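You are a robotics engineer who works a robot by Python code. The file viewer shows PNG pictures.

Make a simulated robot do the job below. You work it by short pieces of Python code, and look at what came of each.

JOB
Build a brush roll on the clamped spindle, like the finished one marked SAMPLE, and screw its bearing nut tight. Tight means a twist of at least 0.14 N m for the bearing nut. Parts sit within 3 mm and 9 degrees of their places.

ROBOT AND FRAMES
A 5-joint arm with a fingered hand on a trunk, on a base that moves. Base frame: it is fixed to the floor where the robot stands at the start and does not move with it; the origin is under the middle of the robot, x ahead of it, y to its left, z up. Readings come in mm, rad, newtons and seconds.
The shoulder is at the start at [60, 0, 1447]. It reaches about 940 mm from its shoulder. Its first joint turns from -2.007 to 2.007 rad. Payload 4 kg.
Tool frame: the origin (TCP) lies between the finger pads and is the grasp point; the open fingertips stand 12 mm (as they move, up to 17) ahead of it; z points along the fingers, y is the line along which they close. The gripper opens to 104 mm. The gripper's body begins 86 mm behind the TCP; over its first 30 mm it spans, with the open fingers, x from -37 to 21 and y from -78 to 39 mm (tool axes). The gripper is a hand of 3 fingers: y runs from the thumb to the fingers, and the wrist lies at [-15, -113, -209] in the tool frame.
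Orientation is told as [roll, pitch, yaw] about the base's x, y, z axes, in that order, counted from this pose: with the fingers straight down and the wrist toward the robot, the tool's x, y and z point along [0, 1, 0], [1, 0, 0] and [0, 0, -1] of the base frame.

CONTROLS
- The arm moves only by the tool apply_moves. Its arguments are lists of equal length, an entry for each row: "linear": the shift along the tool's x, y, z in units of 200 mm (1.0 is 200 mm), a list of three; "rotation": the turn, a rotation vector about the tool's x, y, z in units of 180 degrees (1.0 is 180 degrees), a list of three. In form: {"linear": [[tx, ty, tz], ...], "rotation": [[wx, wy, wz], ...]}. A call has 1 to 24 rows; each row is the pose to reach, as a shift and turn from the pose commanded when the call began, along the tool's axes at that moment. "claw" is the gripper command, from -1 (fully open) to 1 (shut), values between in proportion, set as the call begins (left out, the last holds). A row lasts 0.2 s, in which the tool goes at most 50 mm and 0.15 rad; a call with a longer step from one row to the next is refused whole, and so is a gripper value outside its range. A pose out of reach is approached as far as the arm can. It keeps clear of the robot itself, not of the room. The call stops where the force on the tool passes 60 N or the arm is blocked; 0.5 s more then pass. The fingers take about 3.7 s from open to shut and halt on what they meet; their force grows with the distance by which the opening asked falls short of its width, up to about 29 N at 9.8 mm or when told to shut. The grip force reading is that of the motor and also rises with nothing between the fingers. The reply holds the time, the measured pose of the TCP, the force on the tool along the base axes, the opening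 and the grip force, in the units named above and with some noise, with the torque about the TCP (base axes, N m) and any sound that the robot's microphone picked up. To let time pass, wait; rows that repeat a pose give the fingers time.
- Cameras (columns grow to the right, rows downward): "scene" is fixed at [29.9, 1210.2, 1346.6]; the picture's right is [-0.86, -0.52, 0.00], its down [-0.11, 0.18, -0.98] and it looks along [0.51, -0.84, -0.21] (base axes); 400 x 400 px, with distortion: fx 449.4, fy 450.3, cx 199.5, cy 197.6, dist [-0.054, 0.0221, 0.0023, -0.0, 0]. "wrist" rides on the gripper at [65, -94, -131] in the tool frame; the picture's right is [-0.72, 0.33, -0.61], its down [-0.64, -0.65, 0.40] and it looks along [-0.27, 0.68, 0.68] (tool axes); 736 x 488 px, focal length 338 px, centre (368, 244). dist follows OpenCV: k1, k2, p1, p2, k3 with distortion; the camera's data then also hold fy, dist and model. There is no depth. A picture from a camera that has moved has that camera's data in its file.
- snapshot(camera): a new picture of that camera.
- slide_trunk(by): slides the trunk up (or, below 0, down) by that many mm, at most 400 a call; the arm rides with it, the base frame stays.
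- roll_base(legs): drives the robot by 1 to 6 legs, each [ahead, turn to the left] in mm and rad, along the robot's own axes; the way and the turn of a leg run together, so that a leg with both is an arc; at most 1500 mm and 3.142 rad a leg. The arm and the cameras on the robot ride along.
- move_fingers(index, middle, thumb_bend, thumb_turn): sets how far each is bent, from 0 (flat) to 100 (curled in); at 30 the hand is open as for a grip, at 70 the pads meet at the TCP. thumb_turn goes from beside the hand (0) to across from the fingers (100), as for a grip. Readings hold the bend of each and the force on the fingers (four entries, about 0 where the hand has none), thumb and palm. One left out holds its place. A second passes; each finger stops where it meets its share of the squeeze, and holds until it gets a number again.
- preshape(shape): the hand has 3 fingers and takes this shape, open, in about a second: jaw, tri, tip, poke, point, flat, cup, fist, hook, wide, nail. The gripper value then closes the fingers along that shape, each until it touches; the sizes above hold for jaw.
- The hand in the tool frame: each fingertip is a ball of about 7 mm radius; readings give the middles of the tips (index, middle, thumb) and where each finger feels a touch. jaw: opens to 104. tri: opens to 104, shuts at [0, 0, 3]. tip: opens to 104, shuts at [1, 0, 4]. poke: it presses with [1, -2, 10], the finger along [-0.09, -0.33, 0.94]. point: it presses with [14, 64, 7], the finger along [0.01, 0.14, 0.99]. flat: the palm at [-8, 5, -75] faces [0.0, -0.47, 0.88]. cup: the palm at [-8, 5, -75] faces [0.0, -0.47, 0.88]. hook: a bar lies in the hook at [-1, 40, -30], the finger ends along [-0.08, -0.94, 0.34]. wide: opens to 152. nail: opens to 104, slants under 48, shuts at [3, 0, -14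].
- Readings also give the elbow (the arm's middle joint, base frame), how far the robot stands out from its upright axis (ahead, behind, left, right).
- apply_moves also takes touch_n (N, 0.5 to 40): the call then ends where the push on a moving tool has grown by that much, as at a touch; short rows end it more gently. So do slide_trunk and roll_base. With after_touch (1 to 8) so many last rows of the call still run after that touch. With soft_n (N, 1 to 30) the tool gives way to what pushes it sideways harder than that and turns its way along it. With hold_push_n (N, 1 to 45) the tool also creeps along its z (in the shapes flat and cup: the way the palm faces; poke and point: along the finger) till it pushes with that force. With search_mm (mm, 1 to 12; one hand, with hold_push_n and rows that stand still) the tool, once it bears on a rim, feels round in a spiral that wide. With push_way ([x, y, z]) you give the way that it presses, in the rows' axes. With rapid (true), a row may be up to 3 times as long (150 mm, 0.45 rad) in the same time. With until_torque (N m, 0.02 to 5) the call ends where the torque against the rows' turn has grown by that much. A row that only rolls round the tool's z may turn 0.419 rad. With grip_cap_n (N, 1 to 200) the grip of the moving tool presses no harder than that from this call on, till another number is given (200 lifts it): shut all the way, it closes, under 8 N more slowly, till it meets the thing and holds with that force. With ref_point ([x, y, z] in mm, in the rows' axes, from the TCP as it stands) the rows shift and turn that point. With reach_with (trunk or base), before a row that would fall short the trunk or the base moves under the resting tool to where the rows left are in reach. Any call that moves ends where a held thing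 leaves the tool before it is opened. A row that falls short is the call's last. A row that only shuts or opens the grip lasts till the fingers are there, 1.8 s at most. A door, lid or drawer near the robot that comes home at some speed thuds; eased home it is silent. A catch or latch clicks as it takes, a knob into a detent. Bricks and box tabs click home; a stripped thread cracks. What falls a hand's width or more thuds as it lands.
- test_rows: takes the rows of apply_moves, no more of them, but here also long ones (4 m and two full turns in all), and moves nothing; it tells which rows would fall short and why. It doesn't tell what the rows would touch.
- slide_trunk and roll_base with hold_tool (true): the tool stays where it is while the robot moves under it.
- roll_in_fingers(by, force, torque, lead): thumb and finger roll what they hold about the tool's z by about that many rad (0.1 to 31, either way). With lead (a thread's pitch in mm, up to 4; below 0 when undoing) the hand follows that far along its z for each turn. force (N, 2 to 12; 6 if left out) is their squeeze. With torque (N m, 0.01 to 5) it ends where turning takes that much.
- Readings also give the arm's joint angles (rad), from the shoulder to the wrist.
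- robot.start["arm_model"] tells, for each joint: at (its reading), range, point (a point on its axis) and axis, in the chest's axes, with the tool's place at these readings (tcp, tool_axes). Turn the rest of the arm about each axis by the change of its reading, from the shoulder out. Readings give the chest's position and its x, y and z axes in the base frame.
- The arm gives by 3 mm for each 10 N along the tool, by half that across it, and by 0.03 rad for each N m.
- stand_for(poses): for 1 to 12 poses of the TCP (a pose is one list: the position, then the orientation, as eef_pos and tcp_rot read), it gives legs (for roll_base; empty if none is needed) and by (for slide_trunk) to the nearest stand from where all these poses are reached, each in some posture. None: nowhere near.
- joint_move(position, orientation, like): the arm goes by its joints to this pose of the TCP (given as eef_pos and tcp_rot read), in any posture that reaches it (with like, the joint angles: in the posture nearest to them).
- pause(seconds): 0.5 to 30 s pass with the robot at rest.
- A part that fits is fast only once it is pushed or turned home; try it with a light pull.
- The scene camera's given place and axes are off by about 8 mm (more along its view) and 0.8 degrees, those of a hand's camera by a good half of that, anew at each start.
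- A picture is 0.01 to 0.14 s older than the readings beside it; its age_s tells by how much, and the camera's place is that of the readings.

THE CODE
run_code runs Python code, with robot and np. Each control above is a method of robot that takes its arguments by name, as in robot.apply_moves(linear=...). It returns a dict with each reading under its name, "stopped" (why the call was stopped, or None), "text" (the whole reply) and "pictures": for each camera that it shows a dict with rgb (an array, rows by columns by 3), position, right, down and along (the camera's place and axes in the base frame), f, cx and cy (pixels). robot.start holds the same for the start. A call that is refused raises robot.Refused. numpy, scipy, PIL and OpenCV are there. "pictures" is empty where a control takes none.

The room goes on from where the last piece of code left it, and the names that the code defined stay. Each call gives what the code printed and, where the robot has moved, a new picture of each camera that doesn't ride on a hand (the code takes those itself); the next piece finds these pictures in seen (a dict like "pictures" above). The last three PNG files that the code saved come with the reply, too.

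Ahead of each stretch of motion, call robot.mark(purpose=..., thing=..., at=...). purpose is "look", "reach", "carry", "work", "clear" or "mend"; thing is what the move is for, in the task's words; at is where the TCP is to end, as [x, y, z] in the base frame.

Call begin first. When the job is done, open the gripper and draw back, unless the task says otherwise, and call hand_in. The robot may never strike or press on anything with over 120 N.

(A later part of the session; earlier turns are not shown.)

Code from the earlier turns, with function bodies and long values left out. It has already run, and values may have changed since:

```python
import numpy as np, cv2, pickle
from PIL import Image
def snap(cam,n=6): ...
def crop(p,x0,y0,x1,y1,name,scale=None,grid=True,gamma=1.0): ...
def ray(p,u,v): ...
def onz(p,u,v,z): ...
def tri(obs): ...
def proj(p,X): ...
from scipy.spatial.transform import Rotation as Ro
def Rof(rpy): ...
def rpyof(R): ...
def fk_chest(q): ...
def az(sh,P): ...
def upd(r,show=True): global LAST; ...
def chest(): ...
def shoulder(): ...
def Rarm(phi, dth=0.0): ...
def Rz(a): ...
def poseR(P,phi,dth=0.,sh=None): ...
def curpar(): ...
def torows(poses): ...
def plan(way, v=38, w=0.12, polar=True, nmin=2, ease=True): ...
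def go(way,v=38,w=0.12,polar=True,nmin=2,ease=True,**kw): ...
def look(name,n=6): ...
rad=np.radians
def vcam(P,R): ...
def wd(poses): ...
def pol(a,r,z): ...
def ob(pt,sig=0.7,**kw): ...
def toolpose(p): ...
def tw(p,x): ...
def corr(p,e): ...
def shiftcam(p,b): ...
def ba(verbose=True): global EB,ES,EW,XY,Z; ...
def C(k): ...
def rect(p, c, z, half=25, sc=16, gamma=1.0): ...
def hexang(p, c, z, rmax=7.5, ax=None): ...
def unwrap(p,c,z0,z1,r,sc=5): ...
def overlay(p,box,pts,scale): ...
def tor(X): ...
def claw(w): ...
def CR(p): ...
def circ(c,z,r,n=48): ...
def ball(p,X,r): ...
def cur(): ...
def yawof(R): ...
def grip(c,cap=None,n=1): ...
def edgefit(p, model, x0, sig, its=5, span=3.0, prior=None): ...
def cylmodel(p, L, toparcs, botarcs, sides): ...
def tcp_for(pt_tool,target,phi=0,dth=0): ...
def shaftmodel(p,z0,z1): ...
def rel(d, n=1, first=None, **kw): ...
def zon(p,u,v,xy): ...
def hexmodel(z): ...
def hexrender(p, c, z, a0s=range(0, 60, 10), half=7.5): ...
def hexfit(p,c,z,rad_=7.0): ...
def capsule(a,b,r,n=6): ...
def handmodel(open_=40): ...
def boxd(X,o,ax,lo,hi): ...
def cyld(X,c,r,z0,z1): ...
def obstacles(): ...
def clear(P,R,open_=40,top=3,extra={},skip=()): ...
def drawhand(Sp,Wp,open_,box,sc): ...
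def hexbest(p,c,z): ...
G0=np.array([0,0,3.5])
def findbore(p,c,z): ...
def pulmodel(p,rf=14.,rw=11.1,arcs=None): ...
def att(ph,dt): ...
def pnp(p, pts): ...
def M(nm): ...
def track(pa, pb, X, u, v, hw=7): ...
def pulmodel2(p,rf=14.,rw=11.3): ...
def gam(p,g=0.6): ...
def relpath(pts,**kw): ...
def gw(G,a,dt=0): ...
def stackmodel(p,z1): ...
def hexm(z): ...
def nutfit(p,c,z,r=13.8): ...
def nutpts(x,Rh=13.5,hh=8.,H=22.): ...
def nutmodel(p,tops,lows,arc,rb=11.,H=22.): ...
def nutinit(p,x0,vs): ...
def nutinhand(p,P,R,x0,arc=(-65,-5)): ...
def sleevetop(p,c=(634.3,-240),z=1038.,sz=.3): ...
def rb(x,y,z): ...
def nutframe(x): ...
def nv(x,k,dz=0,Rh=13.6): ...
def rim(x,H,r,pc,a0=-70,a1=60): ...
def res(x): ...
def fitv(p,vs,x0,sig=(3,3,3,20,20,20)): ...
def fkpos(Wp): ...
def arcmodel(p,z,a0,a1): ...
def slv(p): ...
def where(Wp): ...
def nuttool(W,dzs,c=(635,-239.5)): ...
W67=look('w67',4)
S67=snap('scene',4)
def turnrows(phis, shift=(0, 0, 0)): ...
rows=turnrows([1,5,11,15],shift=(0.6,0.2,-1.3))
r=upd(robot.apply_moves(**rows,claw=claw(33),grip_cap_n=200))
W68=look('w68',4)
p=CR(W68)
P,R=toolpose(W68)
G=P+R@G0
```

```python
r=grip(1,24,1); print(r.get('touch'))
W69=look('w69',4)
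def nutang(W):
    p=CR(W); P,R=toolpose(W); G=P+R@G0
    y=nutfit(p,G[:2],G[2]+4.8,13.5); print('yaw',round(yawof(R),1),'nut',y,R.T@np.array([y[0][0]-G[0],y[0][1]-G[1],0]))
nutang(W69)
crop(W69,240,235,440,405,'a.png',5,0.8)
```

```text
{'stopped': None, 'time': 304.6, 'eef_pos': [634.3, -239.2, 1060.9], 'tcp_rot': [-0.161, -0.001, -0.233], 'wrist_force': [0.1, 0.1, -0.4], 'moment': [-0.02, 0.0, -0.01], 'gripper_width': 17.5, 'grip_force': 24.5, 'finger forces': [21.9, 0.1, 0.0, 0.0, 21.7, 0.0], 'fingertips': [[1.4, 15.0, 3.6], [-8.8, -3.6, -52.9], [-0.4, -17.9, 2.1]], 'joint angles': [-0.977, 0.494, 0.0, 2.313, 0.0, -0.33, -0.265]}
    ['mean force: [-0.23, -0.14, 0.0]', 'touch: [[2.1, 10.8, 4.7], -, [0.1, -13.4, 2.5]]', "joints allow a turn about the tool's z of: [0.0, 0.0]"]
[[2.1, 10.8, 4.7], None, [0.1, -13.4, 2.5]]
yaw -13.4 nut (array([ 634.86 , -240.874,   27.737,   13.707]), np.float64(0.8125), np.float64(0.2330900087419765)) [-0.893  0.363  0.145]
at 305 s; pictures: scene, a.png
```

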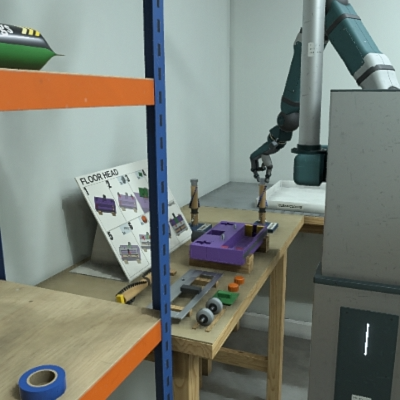

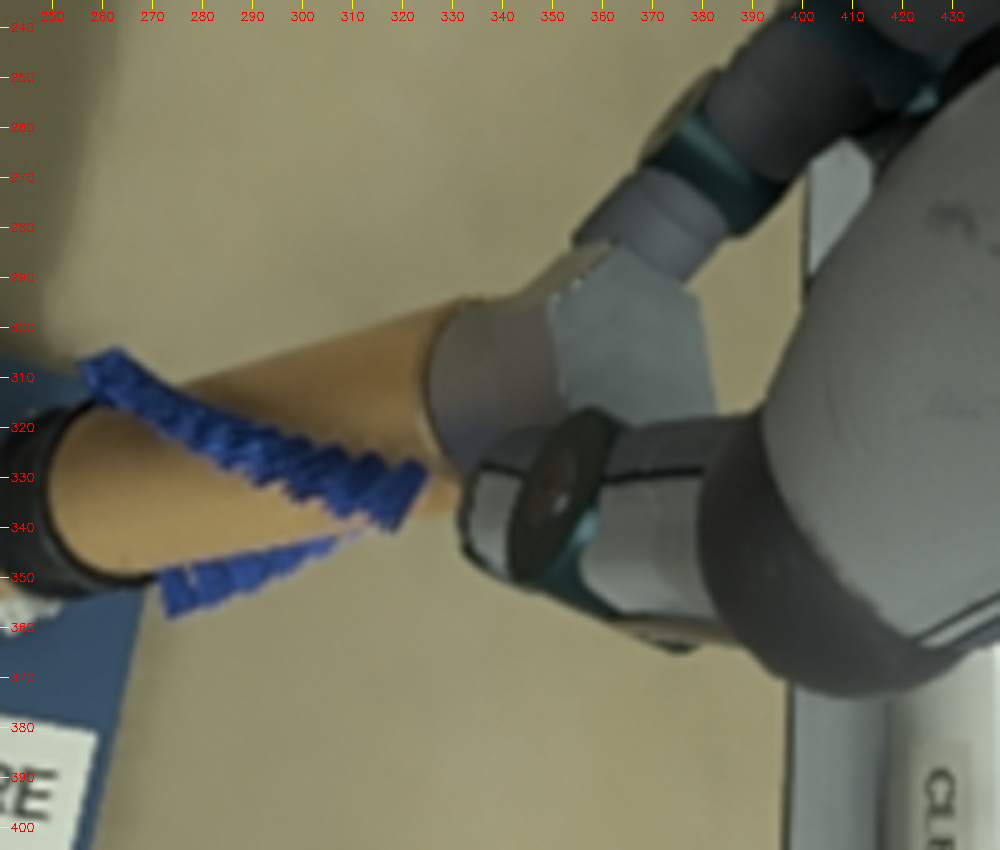

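```python
rows=turnrows([-1.5*(i+1) for i in range(10)])
r=upd(robot.apply_moves(**rows,until_torque=0.2))
W70=look('w70',4); nutang(W70)
crop(W70,240,235,440,405,'a.png',5,0.8)
```

```text
{'stopped': 'stopped in row 10: the torque grew by the amount asked; the commanded pose is now the measured one', 'time': 307.8, 'eef_pos': [634.3, -239.4, 1060.9], 'tcp_rot': [-0.025, 0.002, -0.428], 'wrist_force': [-4.7, -4.5, 0.3], 'moment': [-0.06, -0.02, 0.2], 'gripper_width': 17.1, 'grip_force': 24.1, 'finger forces': [20.4, 0.1, 0.0, 0.0, 24.8, 0.1], 'fingertips': [[2.6, 14.7, 4.0], [-8.2, -2.3, -58.2], [-2.7, -18.1, 3.3]], 'joint angles': [-0.962, 0.496, 0.0, 2.306, 0.0, -0.304, -0.04]}
    ['touch: [[1.5, 11.0, 3.2], -, [-0.5, -13.9, 3.0]]', "joints allow a turn about the tool's z of: [0.0, 0.0]", 'stopped in row 10: the torque grew by the amount asked; the commanded pose is now the measured one']
yaw -24.6 nut (array([ 633.773, -240.861,   29.965,   14.037]), np.float64(0.7916666666666666), np.float64(0.2512956293584363)) [-1.152  0.231  0.027]
at 308 s; pictures: scene, a.png
```

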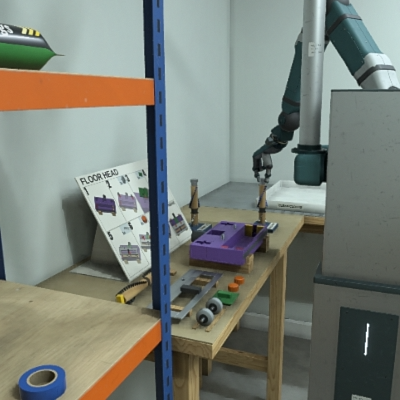

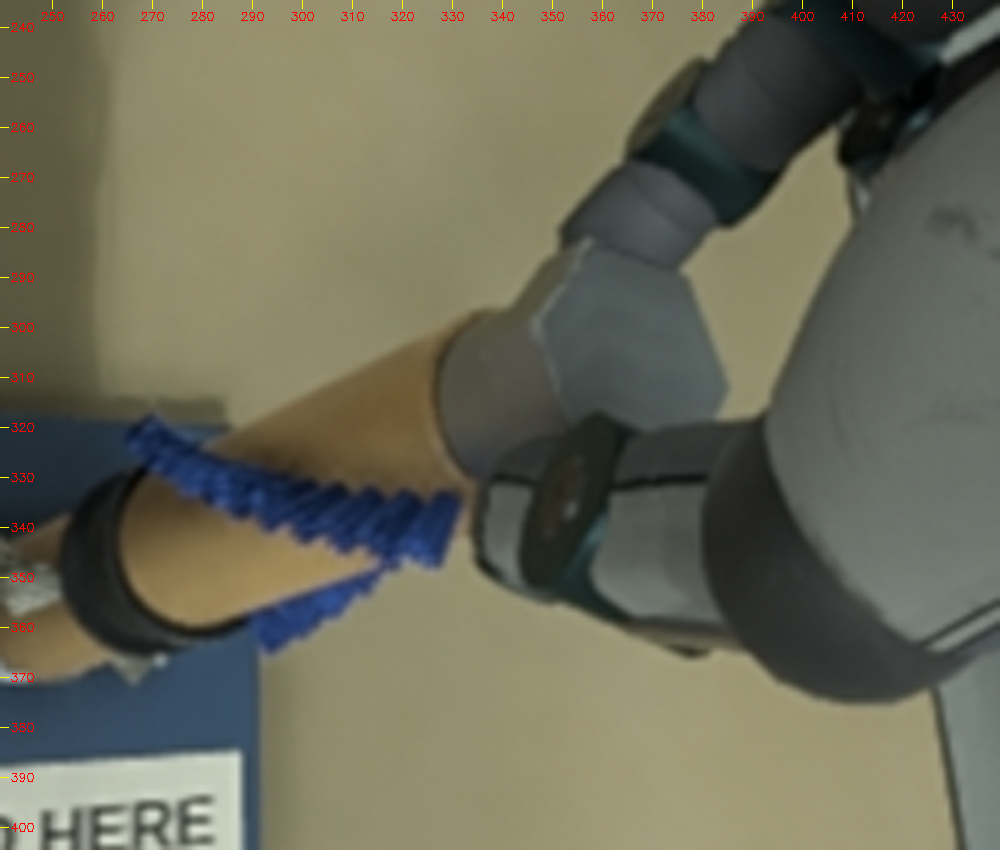

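```python
for i in range(2): r=upd(robot.pause(seconds=0.5))
W71=look('w71',6); nutang(W71)
print(np.abs(W71['f32']-W70['f32'])[280:320,325:390].mean())
```

```text
{'stopped': None, 'time': 308.3, 'eef_pos': [634.1, -239.5, 1060.9], 'tcp_rot': [-0.025, 0.002, -0.428], 'wrist_force': [-6.2, -5.1, 0.7], 'moment': [-0.07, 0.02, 0.24], 'gripper_width': 17.0, 'grip_force': 24.1, 'finger forces': [21.7, 0.0, 0.0, 0.0, 26.9, 0.0], 'fingertips': [[2.6, 14.7, 4.0], [-8.2, -2.3, -58.2], [-1.9, -18.0, 2.3]], 'joint angles': [-0.96, 0.496, 0.0, 2.306, 0.0, -0.305, -0.042]}
    ['mean force: [-5.05, -4.73, -0.11]', 'touch: [[2.4, 11.0, 4.0], -, [-0.1, -13.9, 3.0]]']
{'stopped': None, 'time': 308.8, 'eef_pos': [635.9, -238.8, 1060.9], 'tcp_rot': [-0.023, 0.003, -0.426], 'wrist_force': [-4.0, -5.8, 0.1], 'moment': [-0.03, 0.01, 0.24], 'gripper_width': 16.6, 'grip_force': 24.4, 'finger forces': [22.4, 0.0, 0.1, 0.0, 25.8, 0.0], 'fingertips': [[1.5, 14.1, 3.7], [-8.2, -2.3, -58.2], [-0.1, -18.6, 2.3]], 'joint angles': [-0.962, 0.496, 0.0, 2.304, 0.0, -0.304, -0.042]}
    ['mean force: [-5.06, -5.67, -0.14]', 'touch: [[0.2, 11.0, 4.0], -, [0.7, -13.8, 3.1]]']
yaw -24.5 nut (array([ 633.873, -241.247,   20.533,   13.651]), np.float64(0.8333333333333334), np.float64(0.17506094280600076)) [-1.036  0.35   0.025]
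5.7570624
at 309 s; pictures: scene
```

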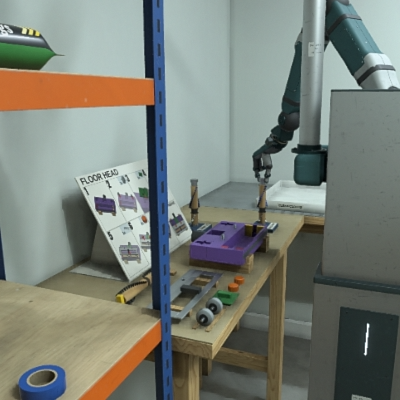

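```python
sh=shoulder(); Pend=np.array([600.,-224.,1190.])
robot.mark(purpose='clear',thing='bearing nut',at=Pend.tolist())
r=grip(claw(48),200,1)
W72=look('w72',6); nutang(W72)
nuttool(W72,(-2.5,-1.2,0))
print('sleeve',slv(CR(W72)))
crop(W72,240,235,440,405,'a.png',5,0.8)
```

```text
{'stopped': None, 'time': 310.4, 'eef_pos': [635.1, -237.7, 1059.2], 'tcp_rot': [-0.023, 0.003, -0.426], 'wrist_force': [-0.3, -0.5, -0.8], 'moment': [-0.01, -0.01, 0.01], 'gripper_width': 48.3, 'grip_force': 0.0, 'finger forces': [0.0, 0.0, 0.0, 0.0, 0.0, 0.1], 'fingertips': [[-0.1, 30.9, 3.9], [-8.0, -4.1, -48.0], [-0.7, -32.1, 2.7]], 'joint angles': [-0.962, 0.496, 0.0, 2.306, 0.0, -0.304, -0.04]}
    ['mean force: [-1.94, -2.47, 0.03]', "joints allow a turn about the tool's z of: [0.0, 0.0]"]
yaw -24.4 nut (array([ 634.684, -239.44 ,   19.542,   13.497]), np.float64(1.0), np.float64(0.11596081816058162)) [-2.143  0.963  0.047]
1061.5 (array([ 634.144, -238.478,   19.583,   13.368]), np.float64(1.0), np.float64(0.09727170897678714)) [-1.627  0.061 -2.464]
1060.2 (array([ 634.75 , -239.496,   19.843,   13.528]), np.float64(1.0), np.float64(0.11587260063110669)) [-2.274  1.036 -1.151]
1059.0 (array([ 635.399, -240.438,   21.005,   13.962]), np.float64(0.9791666666666666), np.float64(0.10367615113462036)) [-2.837  2.019  0.06 ]
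sleeve [ 635.457 -239.973 1038.3      0.       0.      11.85 ]
at 310 s; pictures: scene, a.png
```

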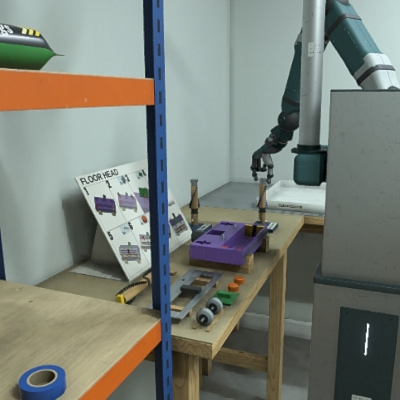

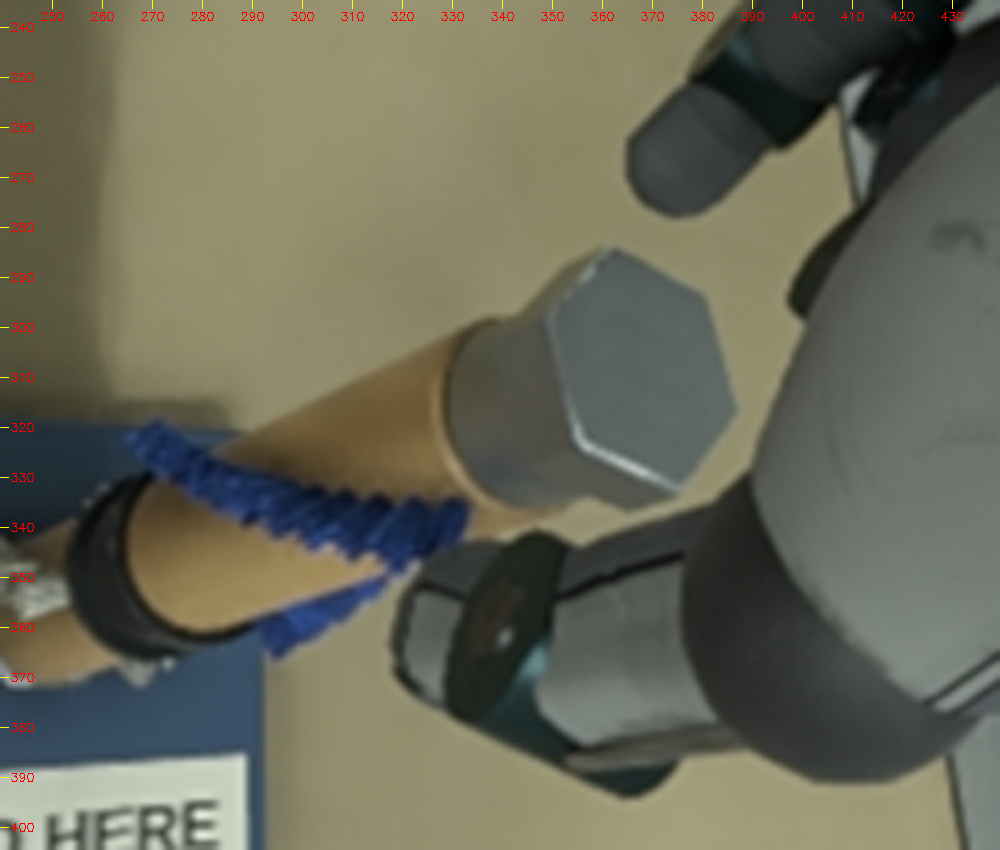

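```python
P,R=cur(); ph,dt=curpar()
way=[(P+[0,0,40],ph,0),(Pend,0,0)]
t=robot.test_rows(**torows(plan(way,30,0.12))); print(t['text'])
if 'every row' in t['text']:
    go(way,30,0.12,claw=-1)
W73=look('w73',6); S73=snap('scene',8)
Image.fromarray(cv2.resize(gam(W73,0.85)['rgb'],None,fx=1.8,fy=1.8,interpolation=cv2.INTER_CUBIC)).save('a.png')
crop(S73,170,150,300,250,'b.png',9,gamma=0.85)
```

```text
every row is in reach
fingertips at the last pose, as now bent (base frame): [[627.0, -240.0, 1187.0], [593.0, -231.0, 1239.0], [571.0, -211.0, 1188.0]]
{'stopped': None, 'time': 312.3, 'eef_pos': [599.1, -224.4, 1190.5], 'tcp_rot': [-0.001, -0.003, -0.471], 'wrist_force': [0.7, -0.1, 0.0], 'moment': [0.04, 0.02, 0.01], 'gripper_width': 98.7, 'grip_force': 0.1, 'finger forces': [0.0, 0.0, 0.1, 0.0, 0.1, 0.0], 'fingertips': [[0.5, 58.0, 2.2], [-8.0, -4.1, -48.0], [0.2, -59.7, 2.2]], 'joint angles': [-0.948, 0.045, 0.0, 2.4, 0.0, 0.049, -0.002]}
    ["joints allow a turn about the tool's z of: [0.0, 0.0]"]
at 312 s; pictures: scene, a.png, b.png
```

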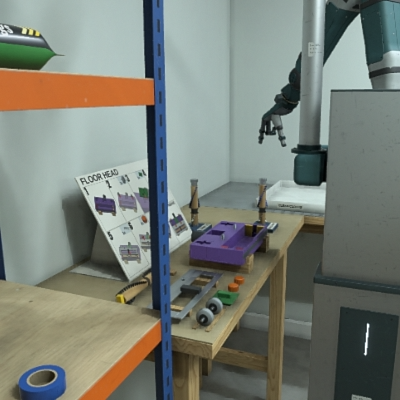

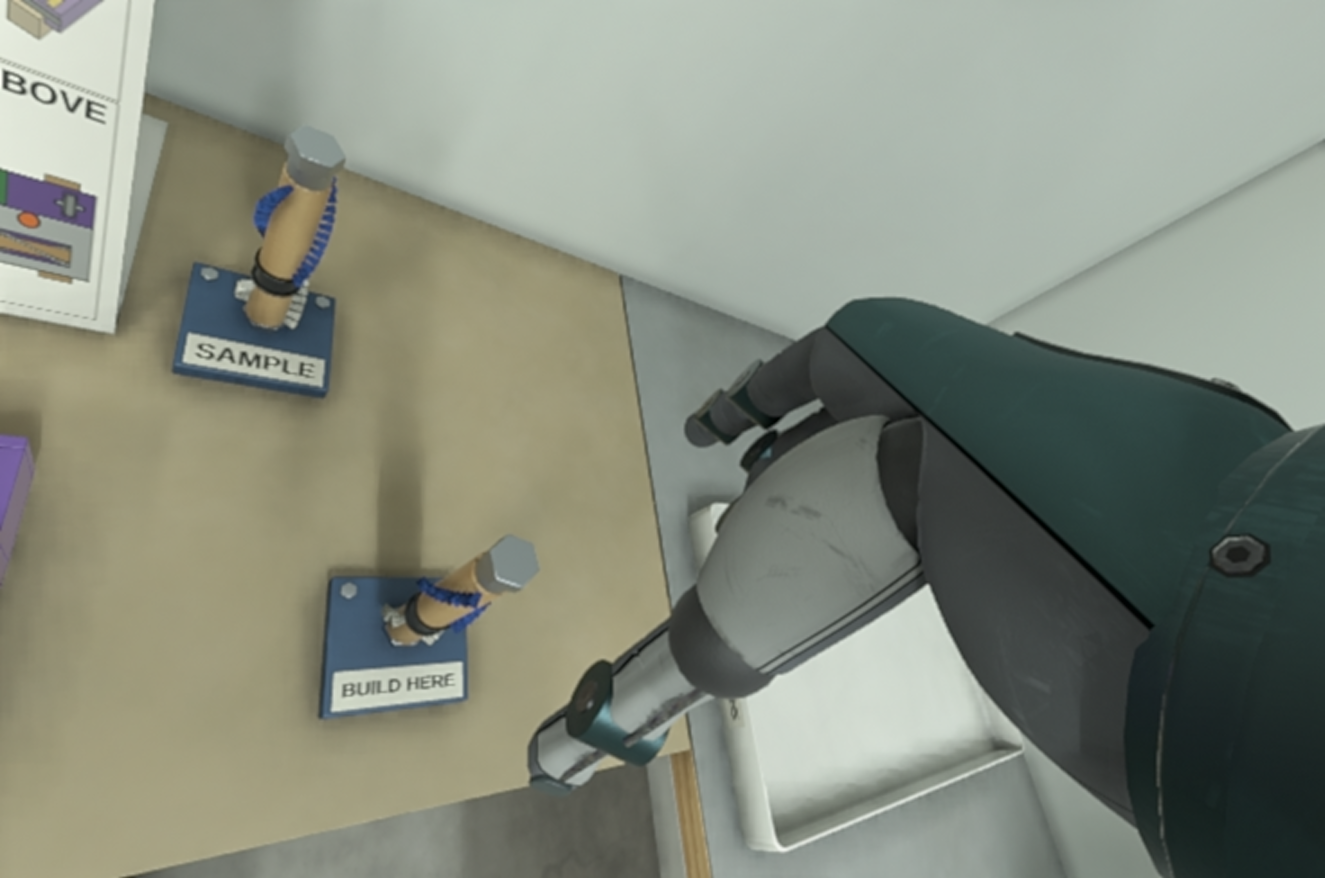

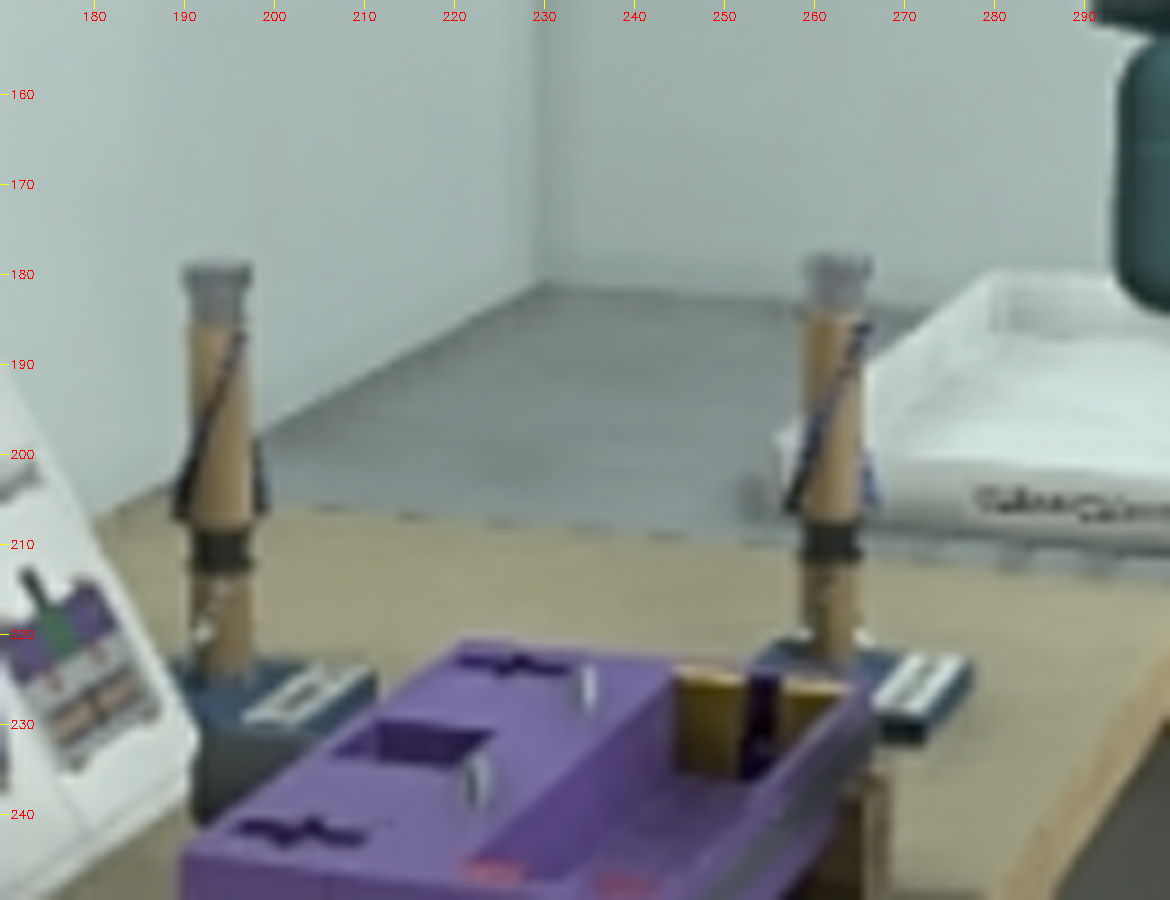

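```python
crop(W73,85,55,215,230,'a.png',5,gamma=0.85)
crop(W73,170,280,320,410,'b.png',6,gamma=0.85)
s0=robot.start['pictures']['scene']['rgb']
im=np.hstack([s0[150:360,70:330],S73['rgb'][150:360,70:330]])
Image.fromarray(cv2.resize(im,None,fx=3,fy=3,interpolation=cv2.INTER_CUBIC)).save('c.png')
p=CR(W73)
print(nutfit(p,[634.7,-239.8],1060.5,13.5))
```

```text
(array([ 635.98 , -239.548,   78.748,   13.912]), np.float64(1.0), np.float64(0.23213404401400528))
at 312 s; pictures: a.png, b.png, c.png
```

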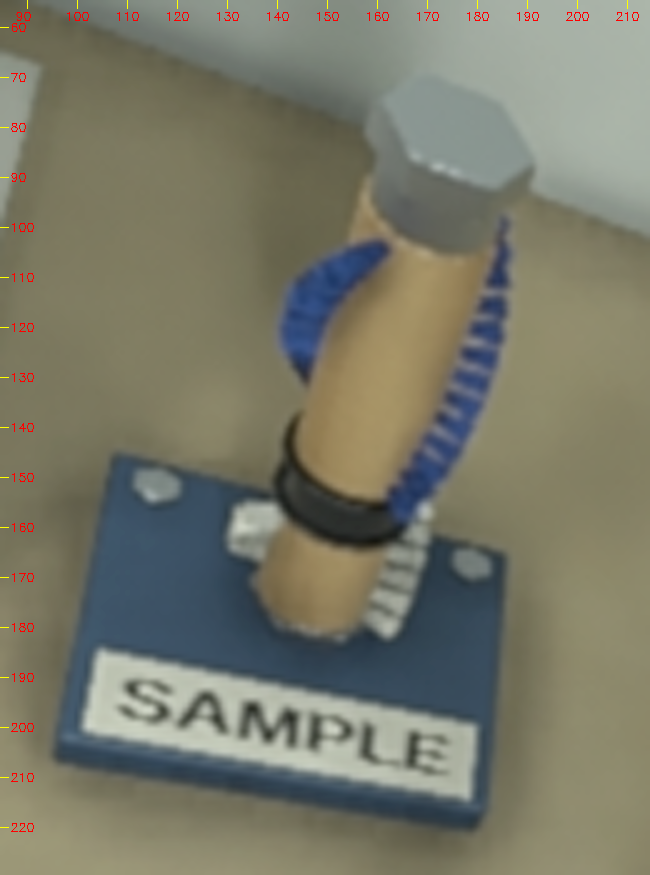

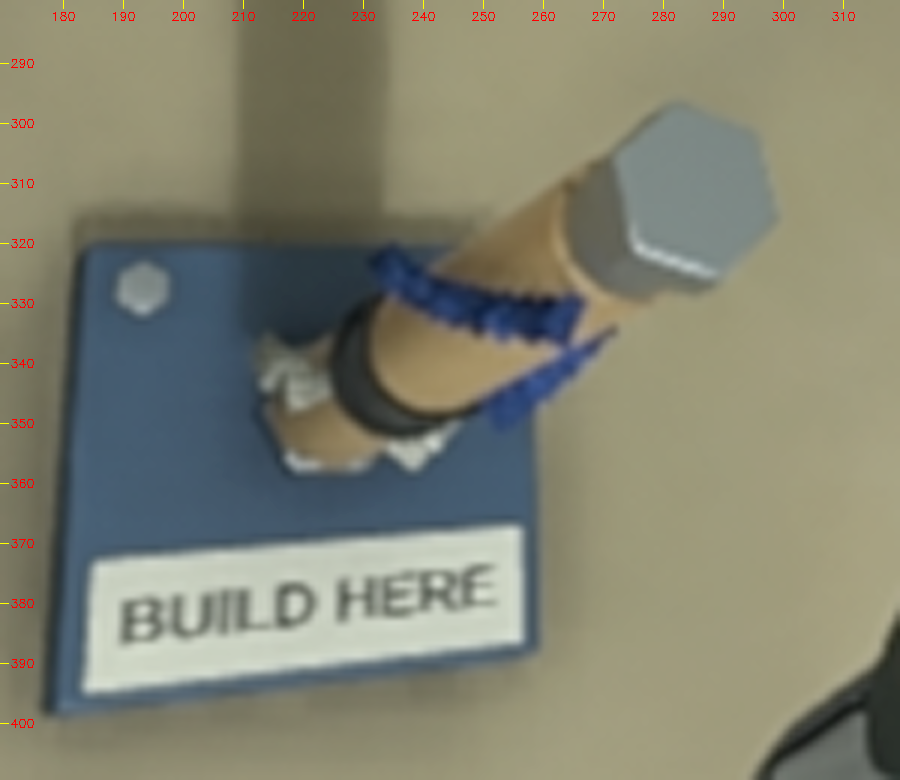

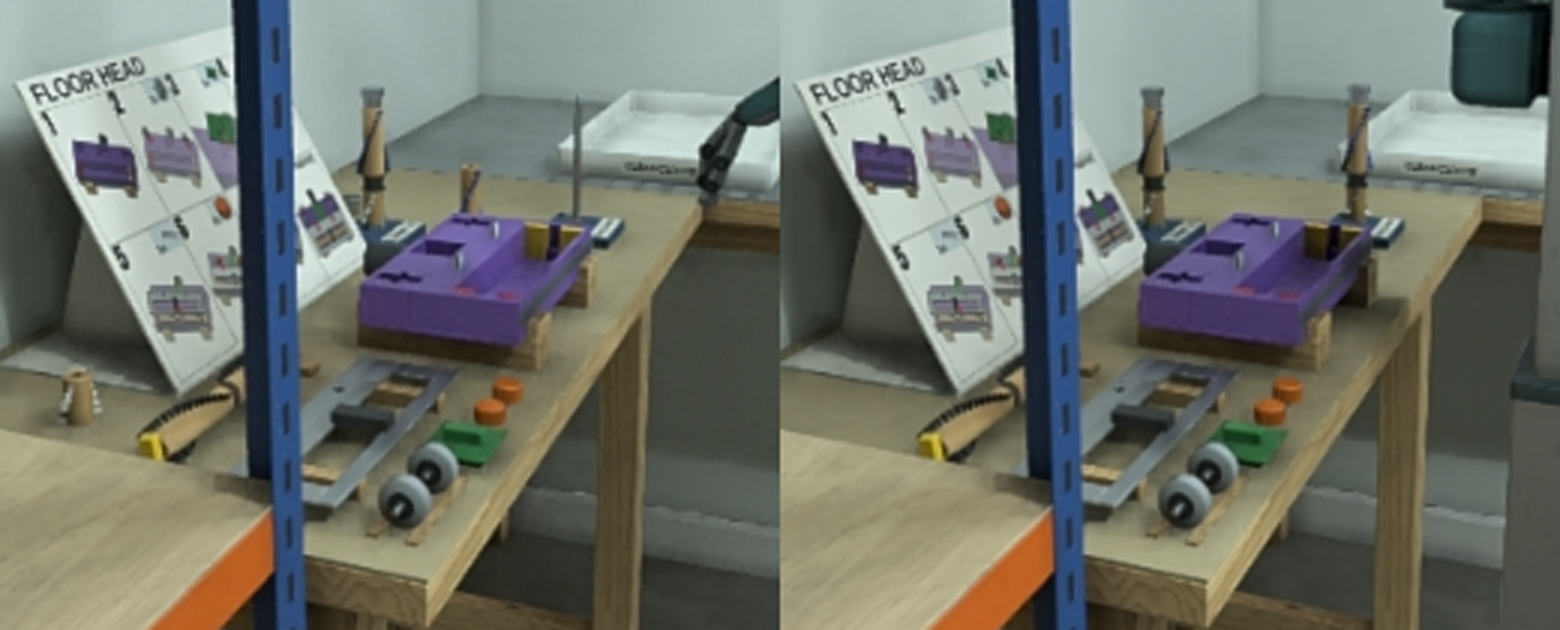

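Request:
hand_in()

```text
Handed in.
```

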